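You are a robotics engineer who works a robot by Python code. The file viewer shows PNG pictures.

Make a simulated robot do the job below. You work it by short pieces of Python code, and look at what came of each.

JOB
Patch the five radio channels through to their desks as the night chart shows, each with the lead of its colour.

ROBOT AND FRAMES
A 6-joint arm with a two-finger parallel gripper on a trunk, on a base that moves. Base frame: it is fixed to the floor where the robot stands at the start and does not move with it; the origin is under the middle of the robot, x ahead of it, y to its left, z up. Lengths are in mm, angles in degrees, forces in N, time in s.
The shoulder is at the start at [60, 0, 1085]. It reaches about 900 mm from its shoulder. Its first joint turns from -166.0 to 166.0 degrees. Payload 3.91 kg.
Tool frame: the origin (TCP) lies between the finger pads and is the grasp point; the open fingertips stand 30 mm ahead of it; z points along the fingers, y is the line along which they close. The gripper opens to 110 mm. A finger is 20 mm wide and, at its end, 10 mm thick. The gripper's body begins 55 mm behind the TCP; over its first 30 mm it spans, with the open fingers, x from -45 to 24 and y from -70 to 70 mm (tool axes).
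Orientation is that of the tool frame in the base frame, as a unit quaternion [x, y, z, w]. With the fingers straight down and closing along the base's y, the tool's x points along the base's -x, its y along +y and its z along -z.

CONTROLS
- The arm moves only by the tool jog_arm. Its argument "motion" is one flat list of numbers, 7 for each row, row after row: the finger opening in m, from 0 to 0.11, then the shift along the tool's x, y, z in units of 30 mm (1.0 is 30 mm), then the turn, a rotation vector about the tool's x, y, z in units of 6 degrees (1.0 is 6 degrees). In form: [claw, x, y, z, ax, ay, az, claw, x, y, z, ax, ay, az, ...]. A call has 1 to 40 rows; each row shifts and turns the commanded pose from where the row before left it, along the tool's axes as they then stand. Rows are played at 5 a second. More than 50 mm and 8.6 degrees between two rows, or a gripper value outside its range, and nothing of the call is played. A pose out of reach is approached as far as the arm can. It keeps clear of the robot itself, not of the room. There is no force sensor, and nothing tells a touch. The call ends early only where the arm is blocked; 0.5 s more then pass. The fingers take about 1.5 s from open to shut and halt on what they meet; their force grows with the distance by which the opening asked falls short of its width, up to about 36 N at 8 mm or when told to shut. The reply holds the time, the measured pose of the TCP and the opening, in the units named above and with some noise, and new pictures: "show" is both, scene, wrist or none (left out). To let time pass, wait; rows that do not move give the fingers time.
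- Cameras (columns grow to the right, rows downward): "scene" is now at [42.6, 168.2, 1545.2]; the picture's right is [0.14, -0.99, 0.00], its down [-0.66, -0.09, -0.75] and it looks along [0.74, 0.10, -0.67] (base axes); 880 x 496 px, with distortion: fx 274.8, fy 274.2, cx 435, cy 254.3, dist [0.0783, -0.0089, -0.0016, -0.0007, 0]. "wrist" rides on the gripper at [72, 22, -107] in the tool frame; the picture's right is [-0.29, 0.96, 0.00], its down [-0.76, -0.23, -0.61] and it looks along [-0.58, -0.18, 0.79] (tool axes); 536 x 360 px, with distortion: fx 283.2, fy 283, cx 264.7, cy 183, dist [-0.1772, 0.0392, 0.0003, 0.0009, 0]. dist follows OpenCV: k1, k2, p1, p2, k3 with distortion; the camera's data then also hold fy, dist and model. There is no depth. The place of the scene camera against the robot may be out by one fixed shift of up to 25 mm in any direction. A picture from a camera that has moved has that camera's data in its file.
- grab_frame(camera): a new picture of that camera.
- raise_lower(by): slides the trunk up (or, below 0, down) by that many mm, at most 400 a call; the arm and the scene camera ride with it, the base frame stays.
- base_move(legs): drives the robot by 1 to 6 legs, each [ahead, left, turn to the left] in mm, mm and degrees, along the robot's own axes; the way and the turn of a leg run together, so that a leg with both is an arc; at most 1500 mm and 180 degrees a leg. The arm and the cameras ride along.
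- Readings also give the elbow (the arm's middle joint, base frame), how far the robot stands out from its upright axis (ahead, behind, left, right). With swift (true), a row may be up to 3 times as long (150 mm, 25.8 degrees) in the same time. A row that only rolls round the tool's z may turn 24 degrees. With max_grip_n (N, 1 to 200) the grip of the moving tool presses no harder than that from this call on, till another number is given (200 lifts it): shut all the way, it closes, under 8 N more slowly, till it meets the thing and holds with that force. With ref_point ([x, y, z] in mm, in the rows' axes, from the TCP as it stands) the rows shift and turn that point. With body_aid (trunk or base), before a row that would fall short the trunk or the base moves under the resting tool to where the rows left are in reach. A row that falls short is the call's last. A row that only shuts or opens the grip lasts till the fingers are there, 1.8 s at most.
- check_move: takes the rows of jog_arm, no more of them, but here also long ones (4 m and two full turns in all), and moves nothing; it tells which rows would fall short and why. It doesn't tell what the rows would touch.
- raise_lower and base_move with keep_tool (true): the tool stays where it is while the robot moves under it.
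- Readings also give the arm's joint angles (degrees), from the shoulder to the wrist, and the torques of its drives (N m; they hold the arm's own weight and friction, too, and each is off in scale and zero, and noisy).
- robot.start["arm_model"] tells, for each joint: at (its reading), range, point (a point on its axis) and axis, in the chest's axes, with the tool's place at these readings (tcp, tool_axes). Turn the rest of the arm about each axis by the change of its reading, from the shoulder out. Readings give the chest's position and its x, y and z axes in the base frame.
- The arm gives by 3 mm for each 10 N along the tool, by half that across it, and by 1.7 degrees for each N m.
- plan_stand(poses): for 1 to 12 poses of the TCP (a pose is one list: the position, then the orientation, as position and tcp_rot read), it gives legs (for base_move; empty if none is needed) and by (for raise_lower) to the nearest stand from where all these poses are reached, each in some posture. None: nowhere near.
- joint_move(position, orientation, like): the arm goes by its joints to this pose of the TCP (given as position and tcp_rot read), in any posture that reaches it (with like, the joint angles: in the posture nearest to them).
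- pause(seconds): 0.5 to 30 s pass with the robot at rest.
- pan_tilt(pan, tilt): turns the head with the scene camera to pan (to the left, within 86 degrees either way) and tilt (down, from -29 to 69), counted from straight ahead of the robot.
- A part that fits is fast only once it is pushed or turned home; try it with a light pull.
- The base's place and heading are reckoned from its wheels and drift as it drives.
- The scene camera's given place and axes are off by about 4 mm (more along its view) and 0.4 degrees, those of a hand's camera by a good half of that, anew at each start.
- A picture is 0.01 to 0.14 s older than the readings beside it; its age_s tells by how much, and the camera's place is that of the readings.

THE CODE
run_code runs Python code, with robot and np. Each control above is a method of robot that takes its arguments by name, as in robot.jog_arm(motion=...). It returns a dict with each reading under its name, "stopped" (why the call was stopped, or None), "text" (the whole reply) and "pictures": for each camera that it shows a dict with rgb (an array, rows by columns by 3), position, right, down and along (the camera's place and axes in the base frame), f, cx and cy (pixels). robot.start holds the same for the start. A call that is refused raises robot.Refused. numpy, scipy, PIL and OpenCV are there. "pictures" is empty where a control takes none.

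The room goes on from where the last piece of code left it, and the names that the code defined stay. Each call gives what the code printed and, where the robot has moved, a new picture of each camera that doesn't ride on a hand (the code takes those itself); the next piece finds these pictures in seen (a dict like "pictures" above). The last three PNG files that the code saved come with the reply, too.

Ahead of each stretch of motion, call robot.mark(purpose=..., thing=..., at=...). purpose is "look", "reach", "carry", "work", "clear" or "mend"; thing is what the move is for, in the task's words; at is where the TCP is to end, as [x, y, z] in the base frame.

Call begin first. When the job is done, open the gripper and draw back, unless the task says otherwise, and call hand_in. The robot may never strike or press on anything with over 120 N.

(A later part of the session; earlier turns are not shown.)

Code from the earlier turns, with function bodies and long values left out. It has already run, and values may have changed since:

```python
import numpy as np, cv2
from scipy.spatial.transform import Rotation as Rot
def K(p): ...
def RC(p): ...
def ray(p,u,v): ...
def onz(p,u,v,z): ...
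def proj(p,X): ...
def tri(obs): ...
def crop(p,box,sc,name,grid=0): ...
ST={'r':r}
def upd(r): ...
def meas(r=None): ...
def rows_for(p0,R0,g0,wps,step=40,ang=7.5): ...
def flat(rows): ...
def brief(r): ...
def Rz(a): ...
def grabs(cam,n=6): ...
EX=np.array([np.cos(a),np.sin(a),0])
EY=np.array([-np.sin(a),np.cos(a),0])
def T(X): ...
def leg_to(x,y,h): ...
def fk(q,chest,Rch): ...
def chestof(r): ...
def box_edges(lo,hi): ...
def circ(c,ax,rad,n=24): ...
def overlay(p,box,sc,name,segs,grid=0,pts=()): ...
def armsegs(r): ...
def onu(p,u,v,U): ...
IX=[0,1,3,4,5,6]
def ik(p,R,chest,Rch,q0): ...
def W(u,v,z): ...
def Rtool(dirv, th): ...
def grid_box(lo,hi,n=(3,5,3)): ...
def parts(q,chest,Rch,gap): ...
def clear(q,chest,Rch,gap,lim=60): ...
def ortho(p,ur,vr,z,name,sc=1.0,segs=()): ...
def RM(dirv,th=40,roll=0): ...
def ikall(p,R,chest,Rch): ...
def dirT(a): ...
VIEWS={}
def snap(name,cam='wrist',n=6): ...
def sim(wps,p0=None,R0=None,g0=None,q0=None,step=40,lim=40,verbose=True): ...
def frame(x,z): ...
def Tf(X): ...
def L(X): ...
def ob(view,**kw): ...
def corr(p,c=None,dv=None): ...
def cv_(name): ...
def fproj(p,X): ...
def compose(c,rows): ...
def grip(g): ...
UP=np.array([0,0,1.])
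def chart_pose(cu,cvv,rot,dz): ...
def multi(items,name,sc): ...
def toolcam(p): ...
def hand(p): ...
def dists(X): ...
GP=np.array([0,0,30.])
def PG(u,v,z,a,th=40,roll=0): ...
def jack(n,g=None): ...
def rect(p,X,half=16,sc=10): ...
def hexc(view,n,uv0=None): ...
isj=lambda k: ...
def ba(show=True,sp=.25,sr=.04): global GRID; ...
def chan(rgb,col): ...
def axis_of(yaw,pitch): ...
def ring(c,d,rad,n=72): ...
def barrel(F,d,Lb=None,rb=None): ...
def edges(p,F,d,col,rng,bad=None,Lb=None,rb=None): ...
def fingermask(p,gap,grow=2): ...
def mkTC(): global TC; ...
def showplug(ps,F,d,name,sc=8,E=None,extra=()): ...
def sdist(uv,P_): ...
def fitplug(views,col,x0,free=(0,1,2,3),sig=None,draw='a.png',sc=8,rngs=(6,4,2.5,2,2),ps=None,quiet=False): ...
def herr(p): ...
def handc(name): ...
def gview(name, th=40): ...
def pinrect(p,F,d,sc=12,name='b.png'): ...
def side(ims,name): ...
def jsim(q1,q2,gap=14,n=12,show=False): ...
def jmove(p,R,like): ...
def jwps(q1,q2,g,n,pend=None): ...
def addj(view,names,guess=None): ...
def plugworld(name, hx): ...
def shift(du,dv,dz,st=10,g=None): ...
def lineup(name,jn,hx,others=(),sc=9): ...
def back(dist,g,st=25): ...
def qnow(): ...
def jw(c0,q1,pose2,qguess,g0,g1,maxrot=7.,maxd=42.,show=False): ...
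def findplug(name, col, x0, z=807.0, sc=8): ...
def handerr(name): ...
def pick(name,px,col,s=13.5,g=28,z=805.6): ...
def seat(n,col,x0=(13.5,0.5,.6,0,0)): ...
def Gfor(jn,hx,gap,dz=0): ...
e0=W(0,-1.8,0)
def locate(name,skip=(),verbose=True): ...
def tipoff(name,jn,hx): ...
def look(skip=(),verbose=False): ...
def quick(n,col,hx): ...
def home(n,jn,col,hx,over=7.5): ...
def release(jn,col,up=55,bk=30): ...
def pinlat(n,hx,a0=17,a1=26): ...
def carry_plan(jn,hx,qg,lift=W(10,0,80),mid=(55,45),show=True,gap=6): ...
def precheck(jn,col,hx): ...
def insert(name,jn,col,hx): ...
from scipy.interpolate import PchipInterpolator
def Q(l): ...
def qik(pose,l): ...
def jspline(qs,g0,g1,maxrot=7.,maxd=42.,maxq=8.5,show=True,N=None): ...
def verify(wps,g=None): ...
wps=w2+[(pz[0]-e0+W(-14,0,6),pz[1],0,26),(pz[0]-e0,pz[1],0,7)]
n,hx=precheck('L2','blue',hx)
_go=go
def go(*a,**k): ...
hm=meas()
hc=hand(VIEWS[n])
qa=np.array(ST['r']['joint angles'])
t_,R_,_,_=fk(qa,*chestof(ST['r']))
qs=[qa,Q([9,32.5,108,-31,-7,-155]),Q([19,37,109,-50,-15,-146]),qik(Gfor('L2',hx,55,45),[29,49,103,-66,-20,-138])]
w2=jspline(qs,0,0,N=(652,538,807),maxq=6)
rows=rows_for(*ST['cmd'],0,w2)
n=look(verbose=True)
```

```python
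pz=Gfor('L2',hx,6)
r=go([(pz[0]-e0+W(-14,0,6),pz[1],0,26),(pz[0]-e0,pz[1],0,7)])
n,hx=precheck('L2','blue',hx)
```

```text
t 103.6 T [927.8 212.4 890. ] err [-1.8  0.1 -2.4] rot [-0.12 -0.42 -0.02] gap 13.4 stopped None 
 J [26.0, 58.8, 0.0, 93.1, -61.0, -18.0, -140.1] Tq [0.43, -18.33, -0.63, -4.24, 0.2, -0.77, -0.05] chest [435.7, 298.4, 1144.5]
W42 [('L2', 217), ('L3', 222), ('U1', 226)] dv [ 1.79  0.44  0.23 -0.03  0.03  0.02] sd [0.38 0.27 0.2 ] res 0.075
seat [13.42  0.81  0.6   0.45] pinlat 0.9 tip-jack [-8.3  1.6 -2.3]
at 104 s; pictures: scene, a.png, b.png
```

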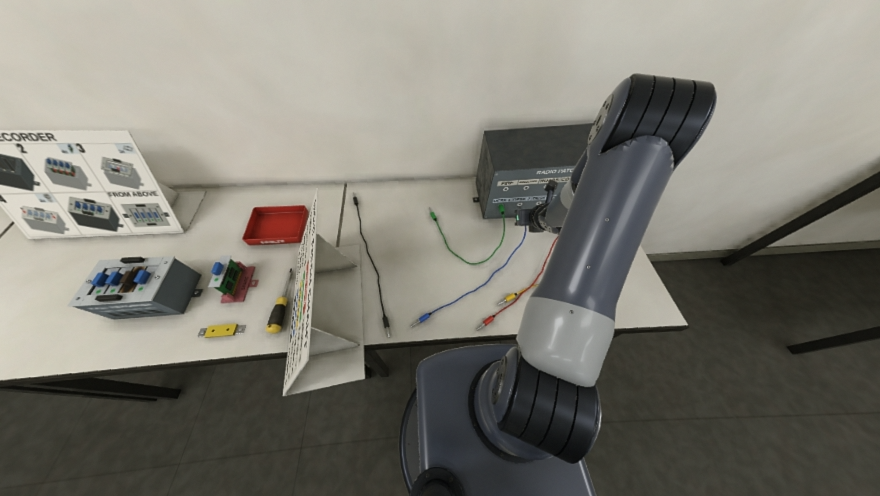

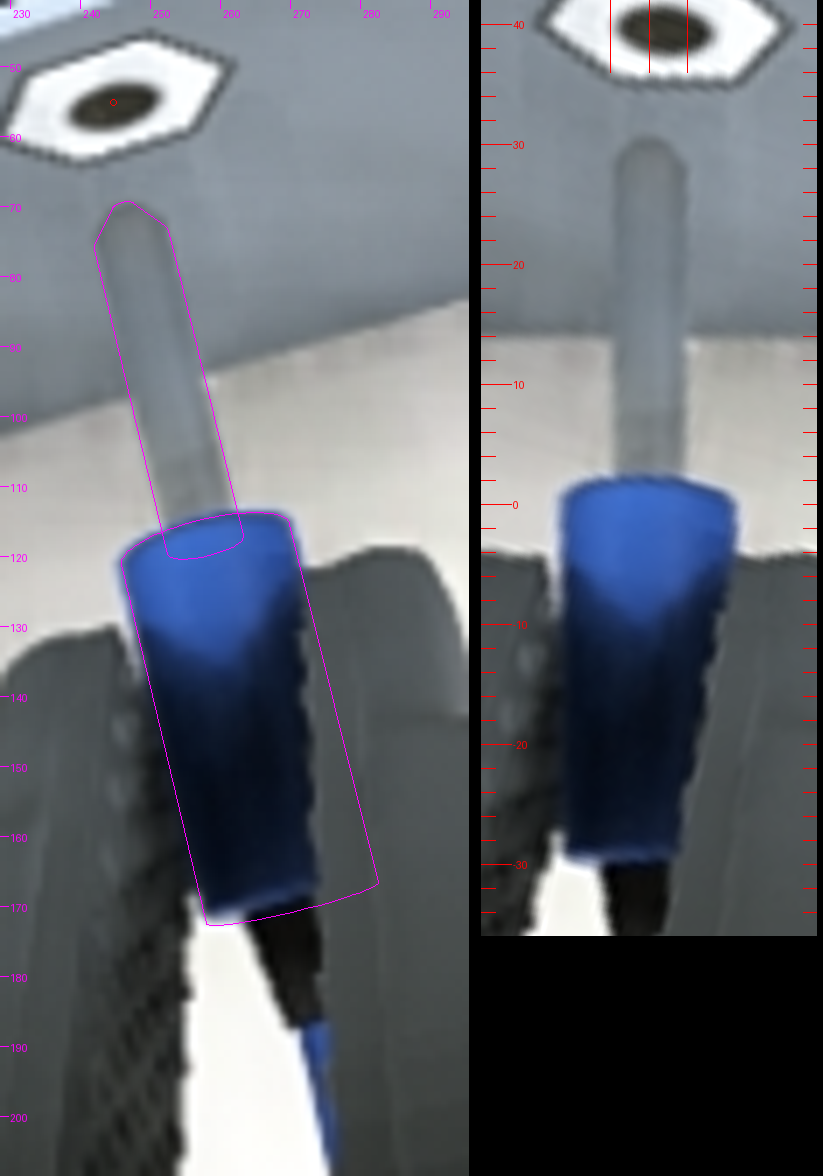

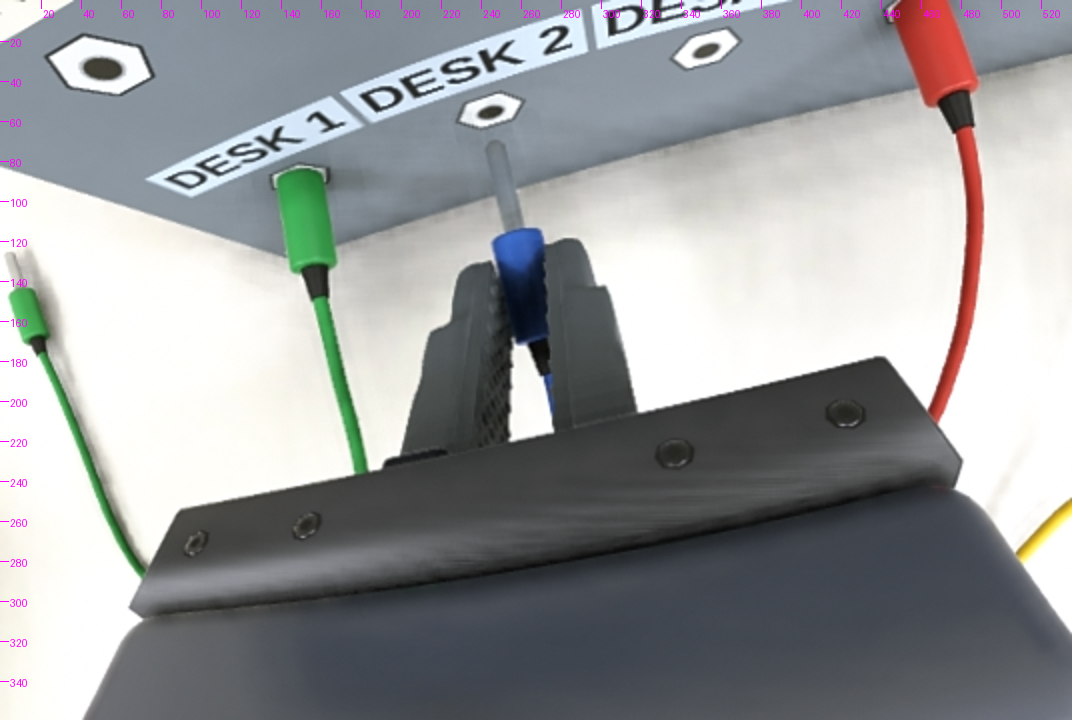

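```python
def near(n,jn,hx,k=.8):
    t=tipoff(n,jn,hx)[1]
    if max(abs(t[1]),abs(t[2]+.3))>1.25:
        go([shift(max(-t[0]-3,1),-k*t[1],-k*(t[2]+.3),3)])
        n=look(verbose=True);print('near',tipoff(n,jn,hx)[0])
    return n
n=near(n,'L2',hx)
t=tipoff(n,'L2',hx)[1];assert max(abs(t[1]),abs(t[2]+.3))<1.5
ok=insert(n,'L2','blue',hx);print(ok)
```

```text
t 104.2 T [933.5 211.1 890.2] err [-1.4  0.1 -3.8] rot [-0.12 -0.42 -0.02] gap 13.4 stopped None 
 J [25.9, 58.9, 0.0, 92.0, -63.4, -17.5, -137.5] Tq [0.1, -18.41, -0.56, -4.25, 0.27, -0.64, -0.07] chest [435.8, 298.3, 1144.5]
W43 [('L2', 229), ('L3', 229), ('U1', 237)] dv [-0.12 -1.01 -0.33 -0.02 -0.03  0.04] sd [0.38 0.27 0.2 ] res 0.1
near [-3.  -0.3 -0.8]
t 105.4 T [942.8 210.7 891.5] err [-1.  -0.7 -3. ] rot [ 0.19 -0.33 -0.16] gap 13.4 stopped None 
 J [25.6, 59.4, 0.0, 90.2, -67.9, -17.1, -132.8] Tq [1.35, -18.82, -0.66, -5.0, 0.45, -0.17, -0.03] chest [435.7, 298.6, 1144.5]
entered [ 5.9 -0.2 -0.4] seat [13.45  0.82]
t 107.5 T [966.9 212.4 892.7] err [-8.9  1.1 -1.8] rot [-0.14 -0.9   0.2 ] gap 13.4 stopped None 
 J [23.9, 61.0, 0.0, 85.0, -79.1, -14.6, -119.5] Tq [-3.64, -22.84, -0.62, -12.4, 0.68, -1.77, -0.02] chest [433.1, 297.9, 1143.5]
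pressed [30.1  0.3 -0.5] seat [13.29  0.83] lag 8.9
t 108.4 T [967.2 210.5 892.2] err [ 2.3 -0.8 -2.3] rot [-0.1  -0.16 -0.  ] gap 13.4 stopped None 
 J [24.2, 60.9, 0.0, 85.8, -74.3, -15.3, -124.7] Tq [1.1, -19.83, -0.68, -2.5, 0.07, -0.26, -0.06] chest [435.9, 299.2, 1143.8]
pulled [30.2  0.2 -0.4] seat [13.32  0.77] lag -2.3
True
at 108 s; pictures: scene, a.png
```

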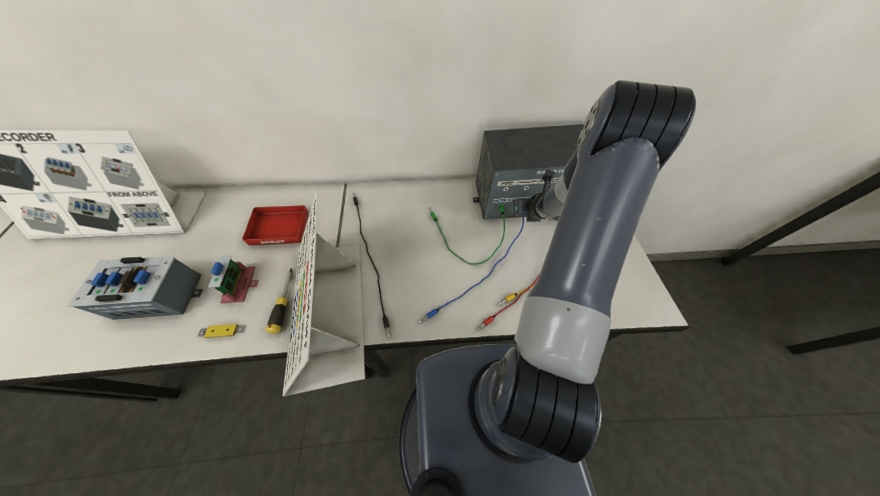

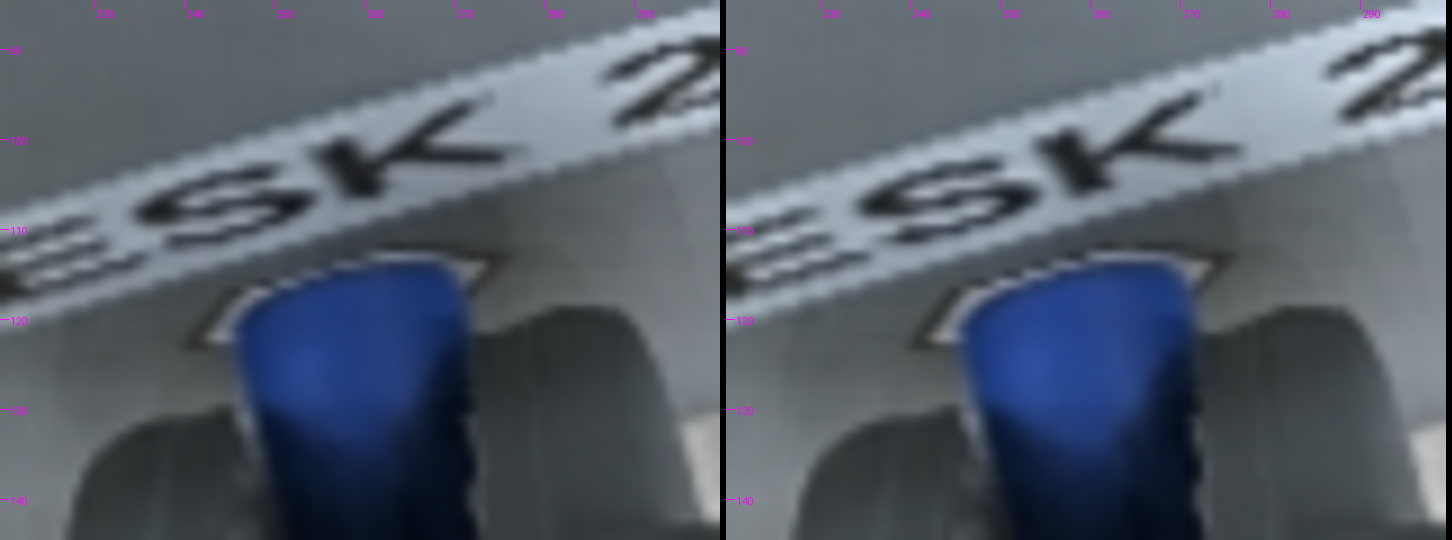

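```python
release('L2','blue',60,35)
n=look(verbose=True);crop(VIEWS[n],(0,0,536,360),2,'b.png',20)
errs=[herr(VIEWS[n])[0],meas()[0]-ST['cmd'][0],handc(n)[0]-ST['cmd'][0]];print([Tf(e) for e in errs],herr(VIEWS[n])[1].round(2))
X=onz(cv_('WB1'),40.5,222,807);print(Tf(X))
kx=fitplug(['WB1'],'black',[*Tf(X),14,0],free=(0,1,3),rngs=(5,3,2,2))
for nm,ps in dict(C=PG(kx[0]-14,kx[1]-3,855,kx[3]),D=PG(kx[0]-13,kx[1]-3,806,kx[3]),E=PG(1050,700,930,10),F=PG(960,520,1000,0),F2=PG(940,450,960,-15),G=PG(905,310,980,0),H=Gfor('L3',hx,55,45),I=Gfor('L3',hx,-30)).items():
    qq=ikall(*ps,*chestof(ST['r']));print(nm,[q[IX].round().astype(int).tolist() for q in qq],clear(qq[0],*chestof(ST['r']),28,60))
```

```text
t 110.2 T [929.  213.  952.1] err [-1.   1.6 -2.4] rot [ 0.01 -0.18  0.04] gap 29.2 stopped None 
 J [26.0, 49.8, 0.0, 94.9, -83.6, -15.9, -116.6] Tq [0.44, -17.8, -0.54, -4.56, 0.17, -0.48, -0.05] chest [435.1, 297.7, 1145.1]
W47 [('L3', 229), ('L5', 223), ('U1', 224), ('U2', 228)] dv [ 1.25 -0.4   0.69  0.    0.02  0.01] sd [0.33 0.33 0.29] res 0.05
[array([-2.3,  1.3, -1.1]), array([-1. ,  1.6, -2.4]), array([-2.2,  0.1, -2. ])] [ 0.05  0.23 -0.06]
[1127.5  786.8  807. ]
black [1125.81, 789.48, 807.0, 28.4, 0.0, 30.0, 7.0] n [78] rms 0.9
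Traceback (most recent call last):
  File "code74", line 8, in <module>
    qq=ikall(*ps,*chestof(ST['r']));print(nm,[q[IX].round().astype(int).tolist() for q in qq],clear(qq[0],*chestof(ST['r']),28,60))
                                                                                                    ~~^^^
IndexError: list index out of range
at 110 s; pictures: scene, b.png, a.png
```

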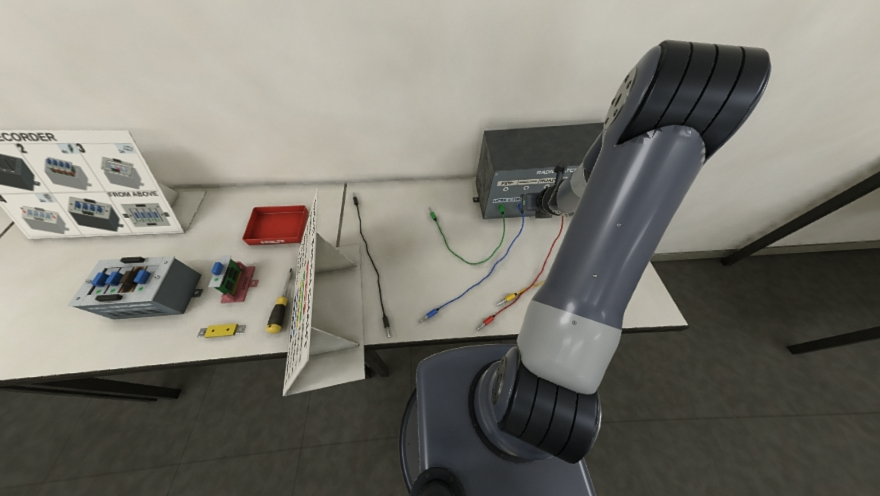

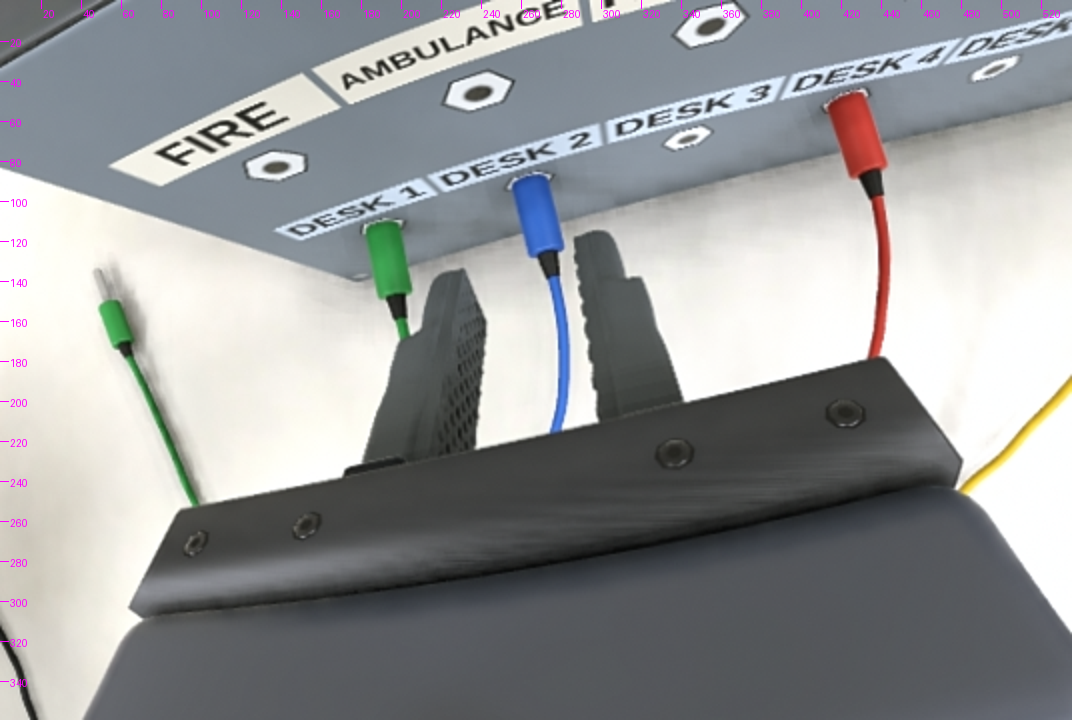

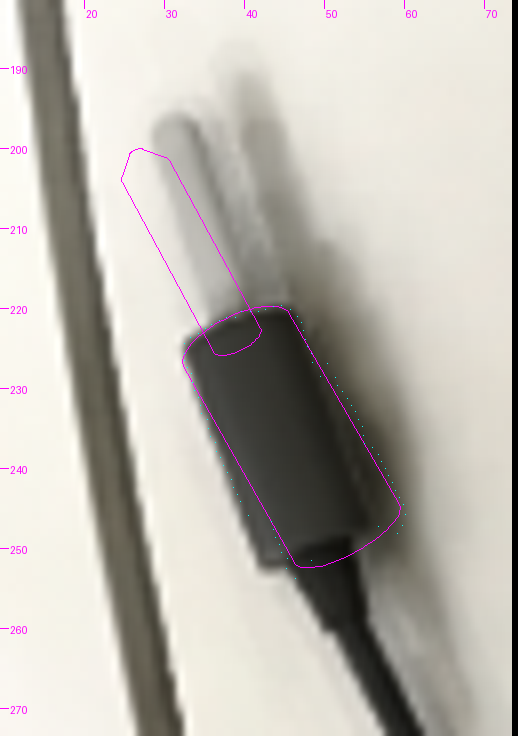

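```python
p_=cv_('WB1');A_=onz(p_,31.6,199,807);B_=onz(p_,48.3,249,807);d=A_-B_;print(Tf(A_),Tf(B_),np.linalg.norm(d),np.degrees(np.arctan2(d@EY,d@EX)))
s5=cv_('S5');print(Tf(onz(s5,355,196,807)),Tf(onz(s5,353.3,192,807)),Tf(onz(s5,356,203,807)))
kx=np.array([*Tf(B_+30*d/np.linalg.norm(d)),np.degrees(np.arctan2(d@EY,d@EX)),0]);print(kx)
for nm,ps in dict(C=PG(kx[0]-14,kx[1]-3,855,kx[3]),D=PG(kx[0]-13,kx[1]-3,806,kx[3]),E=PG(1050,700,930,5),F=PG(960,520,1000,0),F2=PG(940,450,960,-15),G=PG(905,310,980,0),H=Gfor('L3',hx,55,45),I=Gfor('L3',hx,-30)).items():
    qq=ikall(*ps,*chestof(ST['r']));print(nm,[q[IX].round().astype(int).tolist() for q in qq],qq and clear(qq[0],*chestof(ST['r']),28,60))
```

```text
[1152.6  795.3  807. ] [1099.5  782.2  807. ] 54.72841284129404 13.849973850641192
[1131.2  784.1  807. ] [1151.9  791.9  807. ] [1096.3  777.9  807. ]
[1128.6         789.4         807.           13.84997385    0.        ]
C [[-32, 88, 25, -23, 31, -145], [-32, 88, 25, 157, -31, 35]] {'fing-table': 49, 'flange-chart': 45, 'wrist-chart': 27, 'fore-chart': 26}
D [[-32, 95, 18, -24, 31, -145], [-32, 95, 18, 156, -31, 35]] {'fing-table': 0, 'body-table': 43, 'wrist-chart': 48, 'fore-chart': 47}
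E [[-30, 64, 61, -45, 24, -118], [-30, 64, 61, 135, -24, 62]] {}
F [[-17, 40, 97, -67, 12, -100], [-17, 40, 97, 113, -12, 80]] {}
F2 [[-13, 43, 102, -93, 18, -64], [-13, 43, 102, 87, -18, 116]] {}
G [[15, 36, 110, -59, -10, -132], [15, 36, 110, 121, 10, 48]] {}
H [[37, 52, 96, -85, -22, -124], [37, 52, 96, 95, 22, 56]] {}
I [[31, 63, 79, -94, -19, -110], [31, 63, 79, 86, 19, 70]] {'fing-bay': 6, 'body-bay': 49, 'cam-bay': 23}
at 110 s; pictures: none, as the robot has not moved
```

```python
ST['cmd']=(ST['cmd'][0]+W(-1.5,1.5,-1.7),ST['cmd'][1]);e0=W(0,-.8,0)
dk=axis_of(kx[3],0);Gk=Tf(W(*kx[:3])-13.5*dk)
qC=qik(PG(Gk[0]-4,Gk[1]-6,840,kx[3]),[-32,88,25,-23,31,-145])
qE=qik(PG(1050,680,880,5),[-30,64,61,-45,24,-118])
wps=jspline([qnow(),Q([16,42,107,-82,-10,-112]),Q([-10,46,101,-78,8,-94]),qE,qC],30,28)
verify(wps);
```

```text
[902. 279. 937.] dir 1 pitch -5 [  20.   43.  105.  -82.  -12. -114.] 
   [906. 356. 931.] dir 1 pitch -8 [   7.   43.  106.  -81.   -4. -105.] 
   [921. 433. 925.] dir -1 pitch -8 [ -6.  45. 103. -79.   5. -95.] 
   [946. 507. 917.] dir 1 pitch -7 [-16.  49.  96. -75.  11. -95.] 
   [986. 577. 906.] dir 4 pitch -4 [-22.  56.  85. -69.  14. -98.] 
   [1026.  645.  891.] dir 5 pitch -1 [ -26.   64.   72.  -61.   17. -104.] 
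   [1066.  702.  872.] dir 5 pitch 0 [ -29.   73.   56.  -50.   21. -112.] 
   [1094.  747.  854.] dir 9 pitch 1 [ -31.   81.   40.  -37.   25. -128.] 
   [1112.  780.  840.] dir 14 pitch 0 [ -31.   88.   26.  -25.   29. -144.] 
rows 18 {'fing-table': 34, 'wrist-chart': 35, 'fore-chart': 35}
rows 18 maxstep 8.0 err 0.0 end [ -31.   88.   26.  -25.   29. -144.] min [ -31.   42.   26.  -82.  -16. -144.] max [ 26.  88. 107. -25.  29. -94.] {'wrist-chart': 35, 'fore-chart': 35, 'fing-table': 34}
would fall short: row 5 (row 5: the arm can't take that pose from this posture; short by 9.0 mm and 0.0 degrees; another posture of the arm reaches the last pose; with body_aid the robot looks for a place from which the rows are in reach)
at 110 s; pictures: scene
```

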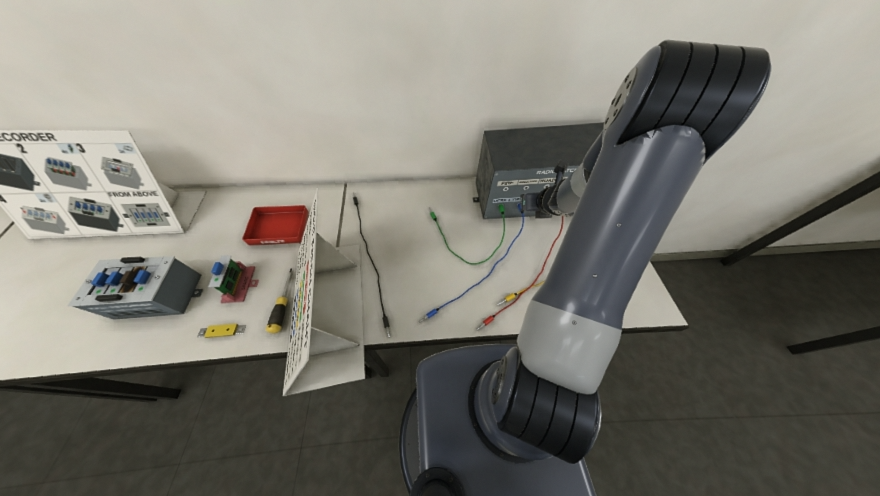

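```python
def jspline(qs,g0,g1,maxrot=7.,maxd=42.,maxq=8.5,show=True,N=None):
    ch=chestof(ST['r']);qs=np.array(qs);P_=[fk(q,*ch)[0] for q in qs]
    s_=np.r_[0,np.cumsum([max(np.linalg.norm(b_-a_)/40,np.abs(qb-qa).max()/8) for a_,b_,qa,qb in zip(P_,P_[1:],qs,qs[1:])])]
    f=PchipInterpolator(s_,qs);ts=np.linspace(0,s_[-1],900);QQ=f(ts);F_=[fk(q,*ch) for q in QQ];RR=Rot.from_matrix([x[1] for x in F_]);PP=np.array([x[0] for x in F_])
    c=np.r_[0,np.cumsum(np.max([np.linalg.norm(np.diff(PP,axis=0),axis=1)/maxd,np.degrees((RR[:-1].inv()*RR[1:]).magnitude())/maxrot,np.abs(np.diff(QQ,axis=0)).max(1)/maxq],0))]
    z=np.where(np.sign(QQ[:-1,5])!=np.sign(QQ[1:,5]))[0];cuts=[0.]
    for i in z: cuts+=[c[i]-.53,c[i]+.53]
    cuts.append(c[-1]);cs=[]
    for k in range(0,len(cuts),2):
        a_,b_=cuts[k:k+2];n=max(1,int(np.ceil(b_-a_)));cs+=list(np.linspace(a_,b_,n+1)[(1 if k==0 else 0):])
    out=[];worst={};j5=[];n=len(cs)
    for i,cc in enumerate(cs,1):
        t=np.interp(cc,c,ts);q=f(t);tc,Rt,_,_=fk(q,*ch);out.append((tc,Rot.from_matrix(Rt),g0+(g1-g0)*i/n,49));j5.append(q[5])
        for k,v in clear(q,*ch,max(g0,g1,14),50).items(): worst[k]=min(worst.get(k,999),v)
        if show and (i%2==0 or i==n):
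            G=tc+Rt@GP;d=Rt@np.array([.766,0,.643]);print('  ',Tf(G).round(),'dir',round(np.degrees(np.arctan2(d@EY,d@EX))),'pitch',round(np.degrees(np.arcsin(d[2]))),q[IX].round(),'' if N is None else round(np.linalg.norm(G-W(*N))))
    print('rows',n,worst,'J5 near 0',[round(x,1) for x in j5 if abs(x)<9]);return out
wps=jspline([qnow(),Q([16,42,107,-80,-12,-112]),Q([-10,46,101,-78,12,-94]),qE,qC],30,28,show=False)
verify(wps);
```

```text
rows 18 {'wrist-chart': 35, 'fing-table': 34, 'fore-chart': 35} J5 near 0 [np.float64(-4.6), np.float64(4.4)]
rows 18 maxstep 9.0 err 0.0 end [ -31.   88.   26.  -25.   29. -144.] min [ -31.   42.   26.  -82.  -16. -144.] max [ 26.  88. 107. -25.  29. -94.] {'wrist-chart': 35, 'fore-chart': 35, 'fing-table': 34}
every row is in reach
at 110 s; pictures: scene
```

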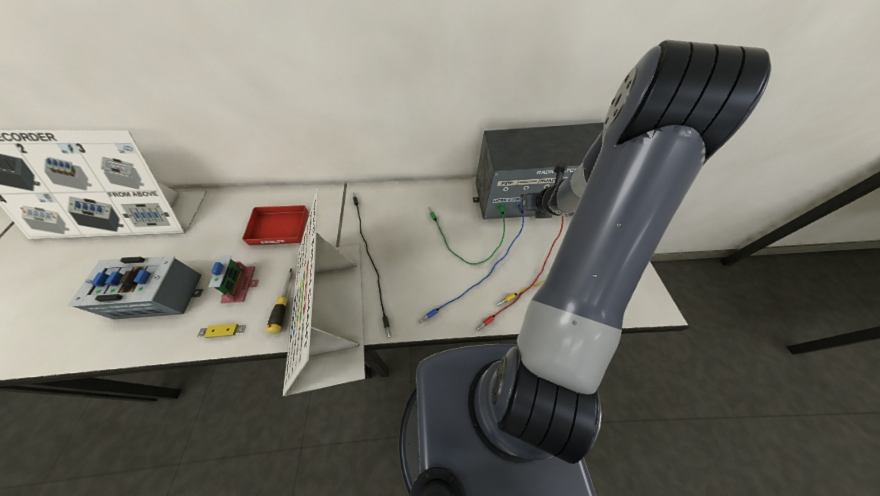

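```python
robot.mark(purpose='reach',thing='black lead, far plug',at=L(PG(Gk[0],Gk[1],806,kx[3])[0]))
r=go(wps)
snap('WK1');crop(VIEWS['WK1'],(0,0,536,360),2,'b.png',20);print(Tf(handerr('WK1')))
_chan=chan
def chan(rgb,col):
    if col=='black':
        f=rgb.astype(float);return -np.minimum(f.mean(2)+2*np.clip(f[...,0]-f[...,2]-3,0,20),120)
    return _chan(rgb,col)
kx2=fitplug(['WK1'],'black',kx,free=(0,1,3),rngs=(6,4,2,2),sc=9)
```

```text
t 114.4 T [1093.4  776.9  859.3] err [ 0.7  1.3 -3.7] rot [ 0.16 -0.23  0.03] gap 28.5 stopped None 
 J [-31.2, 88.0, 0.0, 26.8, -24.2, 28.9, -144.2] Tq [0.41, -25.66, -0.66, -7.56, -0.26, -0.76, 0.03] chest [435.6, 300.3, 1145.0]
[ 0.1  0.8 -3.8]
black [1128.2, 788.34, 807.0, 14.34, 0.0, 30.0, 7.0] n [118] rms 0.33
at 114 s; pictures: scene, b.png, a.png
```

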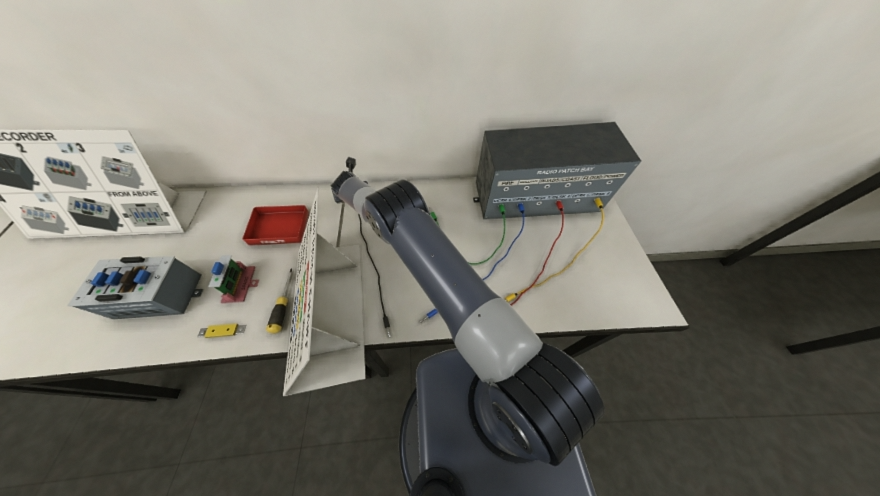

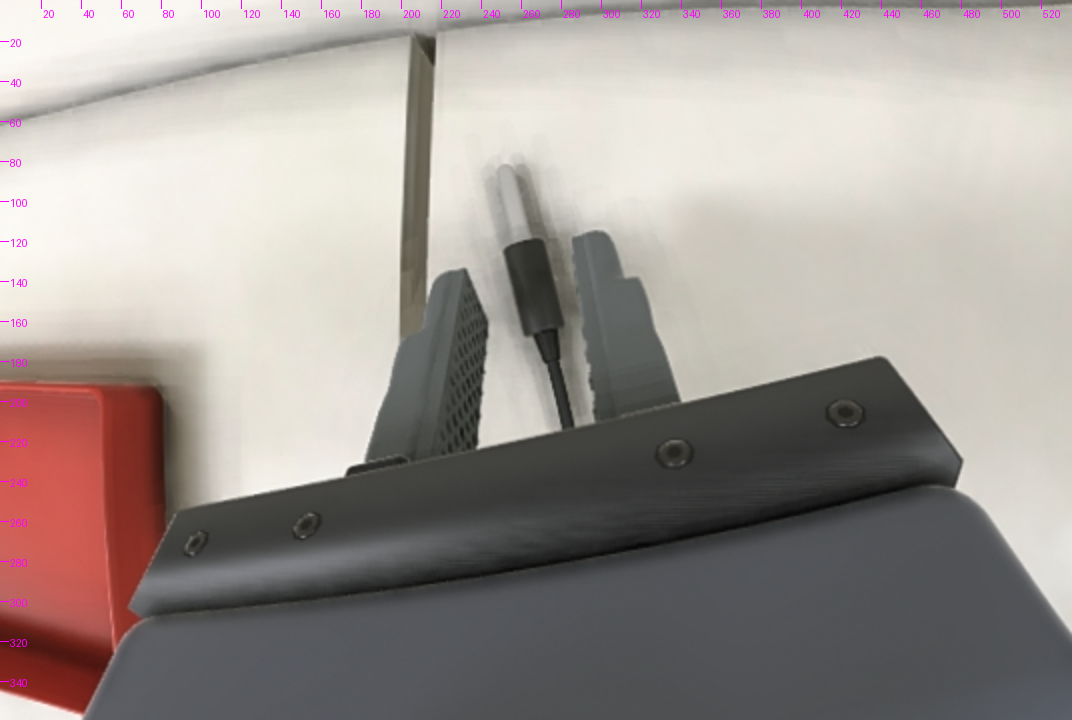

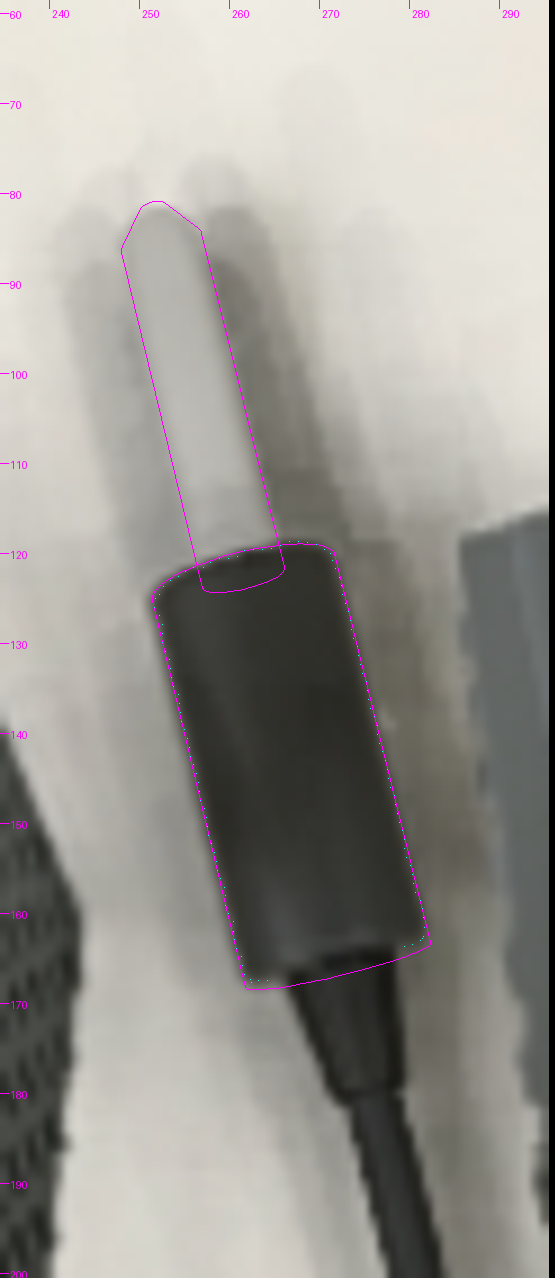

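```python
def pick(name,px,col,s=13.5,g=28,z=805.6,dry=False):
    e=handerr(name);e[2]*=.75;d=axis_of(px[3],0);G=Tf(W(*px[:3])-s*d);p,R=PG(G[0],G[1],z,px[3]);p=p-e
    wps=[(p+16*UP,R,g,16),(p+4*UP,R,g,12),(p,R,g,4),(p,R,g)]
    txt=robot.check_move(motion=flat(rows_for(*ST['cmd'],ST['g'],wps)))['text'];assert txt.startswith('every'),txt
    r=go(wps,extra=grip(0))
    n=name+'g';snap(n);h=hand(VIEWS[n]);print('G',Tf(h[0]+h[1].apply(GP)),'wanted',G)
    return seat(n,col)
hx=pick('WK1',kx2,'black')
qs=[qnow(),qik(PG(1100,750,850,12),[-30,82,38,-33,26,-135]),qik(PG(1040,650,930,3),[-27,58,72,-50,20,-112]),Q([-10,39,102,-76,12,-96]),Q([16,36,108,-80,-12,-112]),qik(Gfor('L3',hx,55,50),[37,52,96,-85,-22,-124])]
w2=jspline(qs,0,0,N=(645,663,807))
q=verify(w2,14)
```

```text
t 116.6 T [1096.2  778.4  829.3] err [-0.1 -1.  -2.1] rot [-0.06 -0.38 -0.17] gap 12.8 stopped None 
 J [-31.2, 93.5, 0.0, 20.4, -22.9, 29.7, -146.1] Tq [0.74, -24.8, -0.63, -7.11, -0.3, -0.55, 0.03] chest [435.5, 300.4, 1145.0]
G [1114.7  782.9  807.7] wanted [1115.1  785.   807. ]
black [14.72, 0.74, 0.6, 0.0, 0.0, 30.0, 7.0] n [42] rms 0.27
   [1102.  754.  846.] dir 12 pitch 0 [ -30.   83.   37.  -30.   24. -138.] 467
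   [1076.  708.  888.] dir 7 pitch 0 [ -28.   72.   53.  -40.   22. -125.] 441
   [1041.  651.  929.] dir 3 pitch 0 [ -26.   61.   70.  -52.   19. -111.] 414
   [1003.  585.  958.] dir 2 pitch 0 [ -22.   51.   84.  -62.   17. -103.] 396
   [966. 514. 976.] dir 0 pitch -1 [-17.  43.  95. -71.  15. -98.] 392
   [935. 438. 980.] dir -3 pitch -3 [ -8.  39. 103. -77.  11. -96.] 406
   [918. 358. 981.] dir 0 pitch -3 [   7.   36.  107.  -79.   -4. -106.] 445
   [906. 284. 986.] dir 1 pitch 0 [  20.   37.  108.  -81.  -15. -114.] 494
   [901. 211. 962.] dir 1 pitch 1 [  30.   42.  103.  -84.  -21. -120.] 542
   [899. 147. 919.] dir 0 pitch 0 [  37.   51.   96.  -87.  -23. -122.] 586
rows 20 {'fing-table': 21, 'wrist-chart': 46, 'fore-chart': 46} J5 near 0 [np.float64(4.5), np.float64(-4.3)]
rows 20 maxstep 8.8 err 0.0 end [  37.   51.   96.  -87.  -23. -122.] min [ -31.   36.   21.  -87.  -23. -145.] max [ 37.  93. 108. -24.  29. -96.] {'fing-table': 21}
would fall short: row 14 (row 14: the arm can't take that pose from this posture; short by 19.0 mm and 2.0 degrees; another posture of the arm reaches the last pose; with body_aid the robot looks for a place from which the rows are in reach)
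at 117 s; pictures: scene, a.png
```

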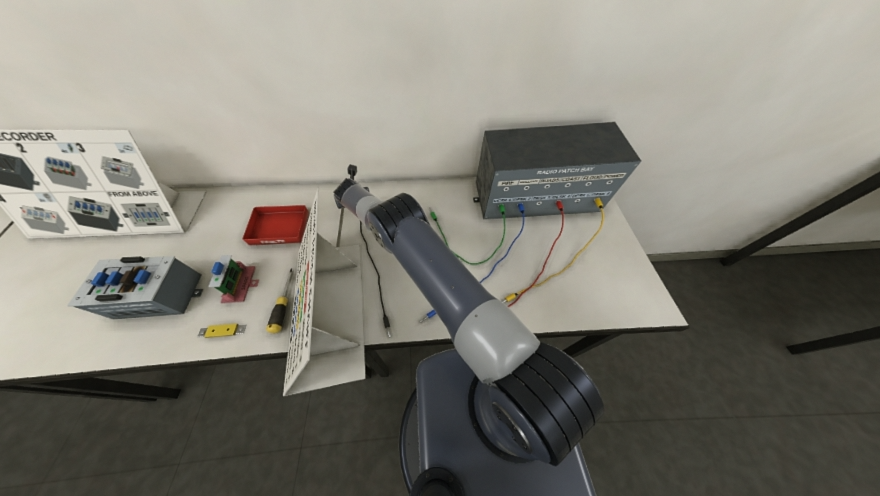

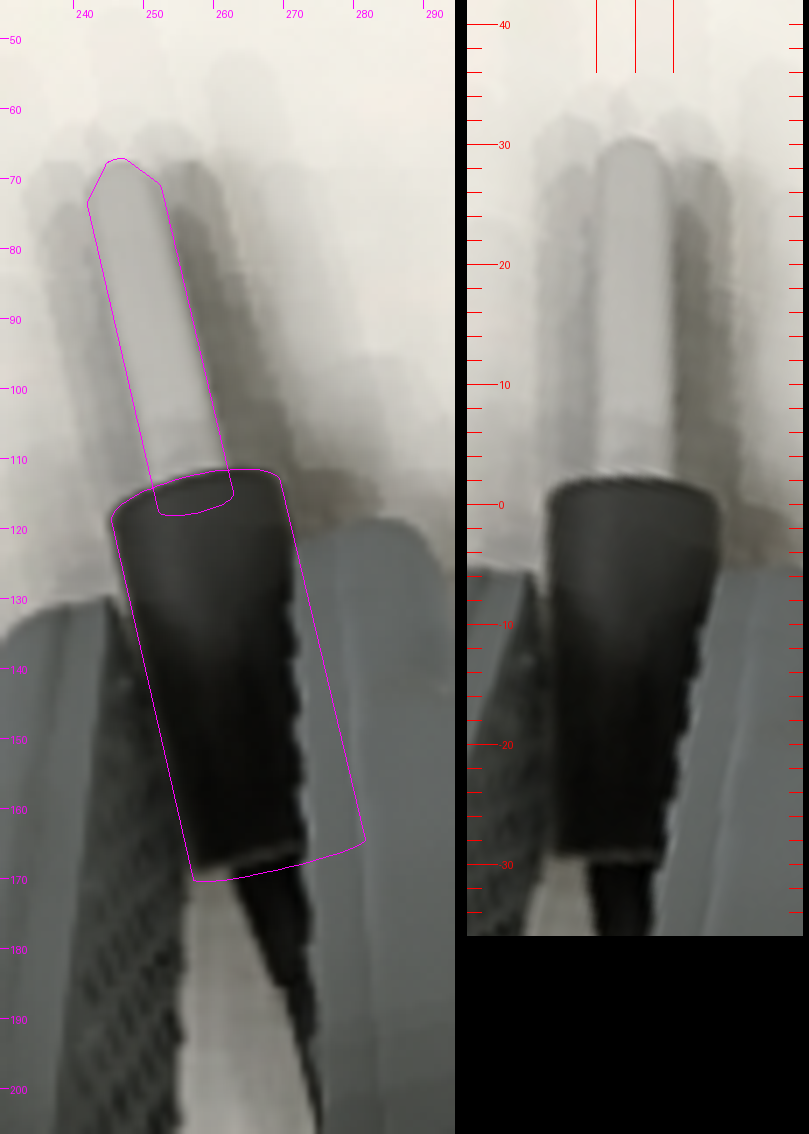

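```python
def tune(wps,offs=np.arange(-1.5,1.51,.25),pre=()):
    ch=chestof(ST['r']);q=qnow();qs=[]
    for w in wps:
        q=ik(w[0],w[1],*ch,q)[0];qs.append(q)
    j5=np.array([q[5] for q in qs]);z=np.where(np.sign(j5[:-1])!=np.sign(j5[1:]))[0]
    def make(o):
        out=[]
        for i,(w,q) in enumerate(zip(wps,qs)):
            wt=max([np.clip(1.6-abs(i-(k+.5))/2.5,0,1) for k in z]+[0]) if i<len(wps)-1 else 0
            _,_,P_,A_=fk(q,*ch);ax=np.cross(A_[4],A_[5]);Qr=Rot.from_rotvec(ax/np.linalg.norm(ax)*np.radians(o*wt))
            out.append((P_[5]+Qr.apply(w[0]-P_[5]),Qr*w[1],*w[2:]))
        return out
    res=[]
    for o in offs:
        rows=rows_for(*ST['cmd'],ST['g'],make(o));res.append(robot.check_move(motion=flat(rows[:40]))['text'].startswith('every'))
    print(' '.join('%.2f%s'%(o,'+' if k else '-') for o,k in zip(offs,res)))
    best=(0,0);run=0
    for i,k in enumerate(res):
        run=run+1 if k else 0
        if run>best[0]: best=(run,i)
    assert best[0]>0
    o=(offs[best[1]]+offs[best[1]-best[0]+1])/2;print('offset',o,'width',best[0]);return make(o)
w3=tune(w2)
```

```text
-1.50- -1.25- -1.00+ -0.75+ -0.50+ -0.25+ 0.00- 0.25- 0.50- 0.75- 1.00- 1.25- 1.50-
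offset -0.625 width 4
at 117 s; pictures: scene
```

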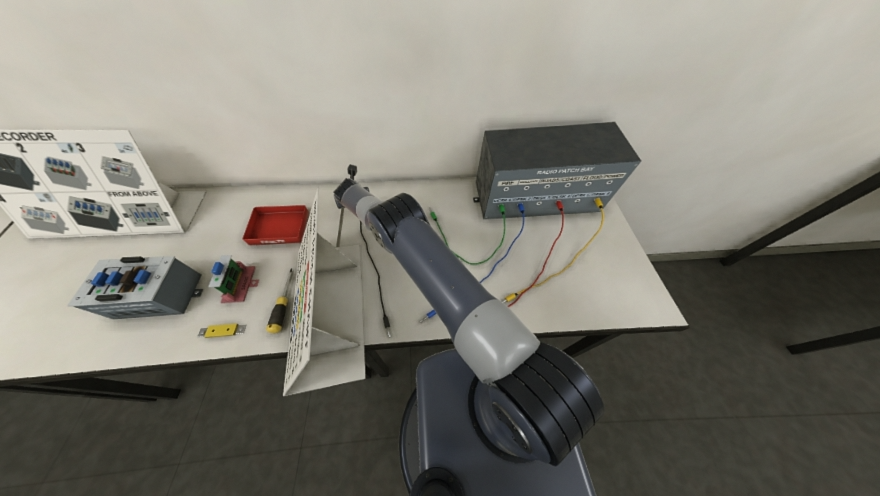

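```python
pz=Gfor('L3',hx,8)
wps=w3+[(pz[0]-e0+W(-14,0,6),pz[1],0,26),(pz[0]-e0,pz[1],0,7)]
verify(wps,14)
robot.mark(purpose='carry',thing='black lead to DESK 3',at=L(Gfor('L3',hx,-30)[0]))
r=go(wps)
n,hx=precheck('L3','black',hx)
```

```text
rows 26 maxstep 22.3 err 0.0 end [  34.   61.   87.  -83.  -21. -124.] min [ -31.   36.   21.  -87.  -23. -145.] max [ 37.  93. 108. -24.  29. -92.] {'fing-table': 21}
every row is in reach
t 122.1 T [927.2 144.8 893.6] err [ 0.7 -2.6  1.2] rot [-0.01 -0.07  0.15] gap 12.9 stopped None 
 J [33.8, 60.5, 0.0, 86.6, -83.9, -20.6, -123.0] Tq [-0.27, -19.04, -0.76, -4.23, 0.28, -0.41, -0.03] chest [434.5, 297.4, 1144.2]
W48 [('L3', 216), ('U2', 228)] dv [ 2.86  0.31 -0.56 -0.01  0.03  0.03] sd [0.41 0.32 0.27] res 0.05
seat [14.83  0.75  0.6   0.57] pinlat 0.9 tip-jack [-8.6 -2.5  0.7]
at 122 s; pictures: scene, a.png, b.png
```

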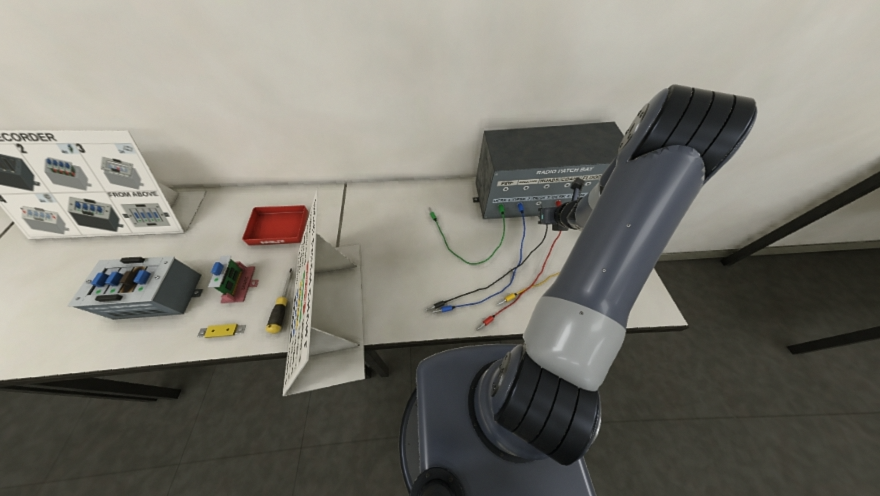

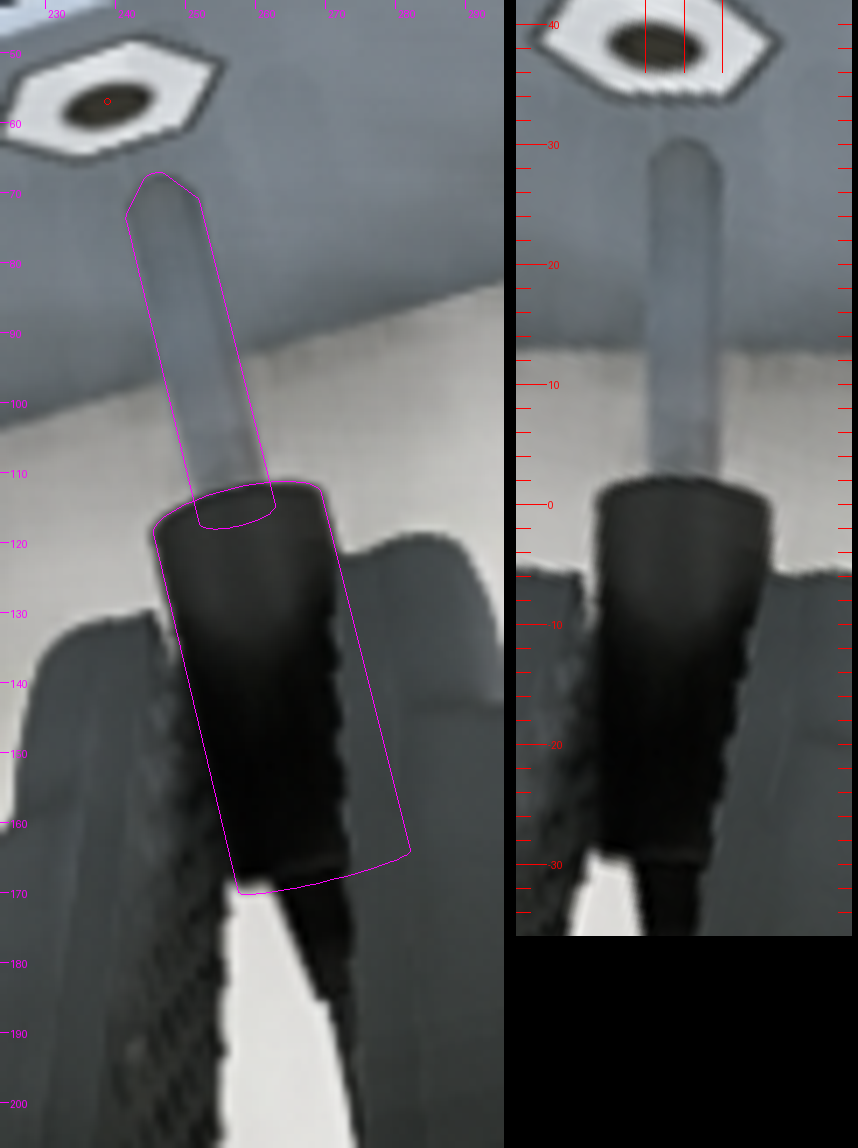

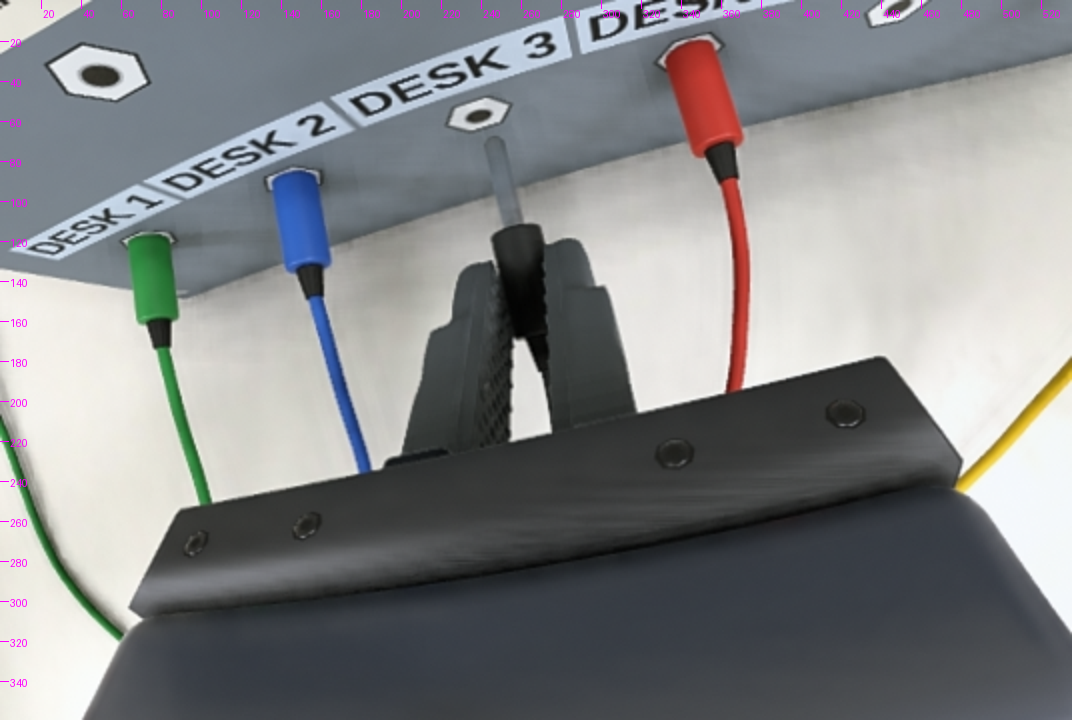

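```python
n=near(n,'L3',hx)
t=tipoff(n,'L3',hx)[1];assert max(abs(t[1]),abs(t[2]+.3))<1.5
ok=insert(n,'L3','black',hx);print(ok)
```

```text
t 122.7 T [932.  146.7 891.6] err [-0.1 -2.7  0. ] rot [ 0.02 -0.07  0.04] gap 12.9 stopped None 
 J [33.2, 60.9, 0.0, 85.9, -84.4, -20.2, -121.9] Tq [-0.14, -19.28, -0.66, -4.72, 0.28, -0.39, -0.05] chest [434.5, 297.4, 1144.2]
W49 [('L3', 227), ('U2', 234)] dv [ 0.08 -0.19 -0.55 -0.02 -0.01  0.03] sd [0.39 0.31 0.26] res 0.05
near [-3.2 -0.1 -0.5]
t 123.8 T [942.1 147.9 892.1] err [ 0.8 -1.6  0.3] rot [-0.12 -0.06  0.11] gap 12.9 stopped None 
 J [32.5, 61.5, 0.0, 84.2, -86.6, -19.6, -118.9] Tq [-0.66, -19.54, -0.58, -4.6, 0.28, -0.48, -0.06] chest [434.5, 297.4, 1144.2]
entered [ 6.7  0.5 -0.6] seat [14.86  0.79]
t 125.9 T [965.7 147.9 891. ] err [-6.7 -1.6 -0.8] rot [-0.1  -0.54  0.22] gap 12.9 stopped None 
 J [30.9, 63.4, 0.0, 79.0, -96.7, -18.7, -106.9] Tq [-4.92, -22.46, -0.61, -11.79, 0.9, -0.97, 0.0] chest [432.6, 297.1, 1144.4]
pressed [30.4  0.2 -0.6] seat [14.74  0.81] lag 6.7
t 126.8 T [965.5 147.9 890.7] err [ 1.8 -1.6 -1.1] rot [-0.12 -0.06  0.11] gap 12.9 stopped None 
 J [31.1, 63.2, 0.0, 79.6, -93.8, -18.9, -110.0] Tq [-0.07, -18.78, -0.7, -4.69, 0.23, -0.35, -0.07] chest [435.3, 297.2, 1143.9]
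pulled [30.3  0.3 -0.5] seat [14.77  0.82] lag -1.8
True
at 127 s; pictures: scene, a.png
```

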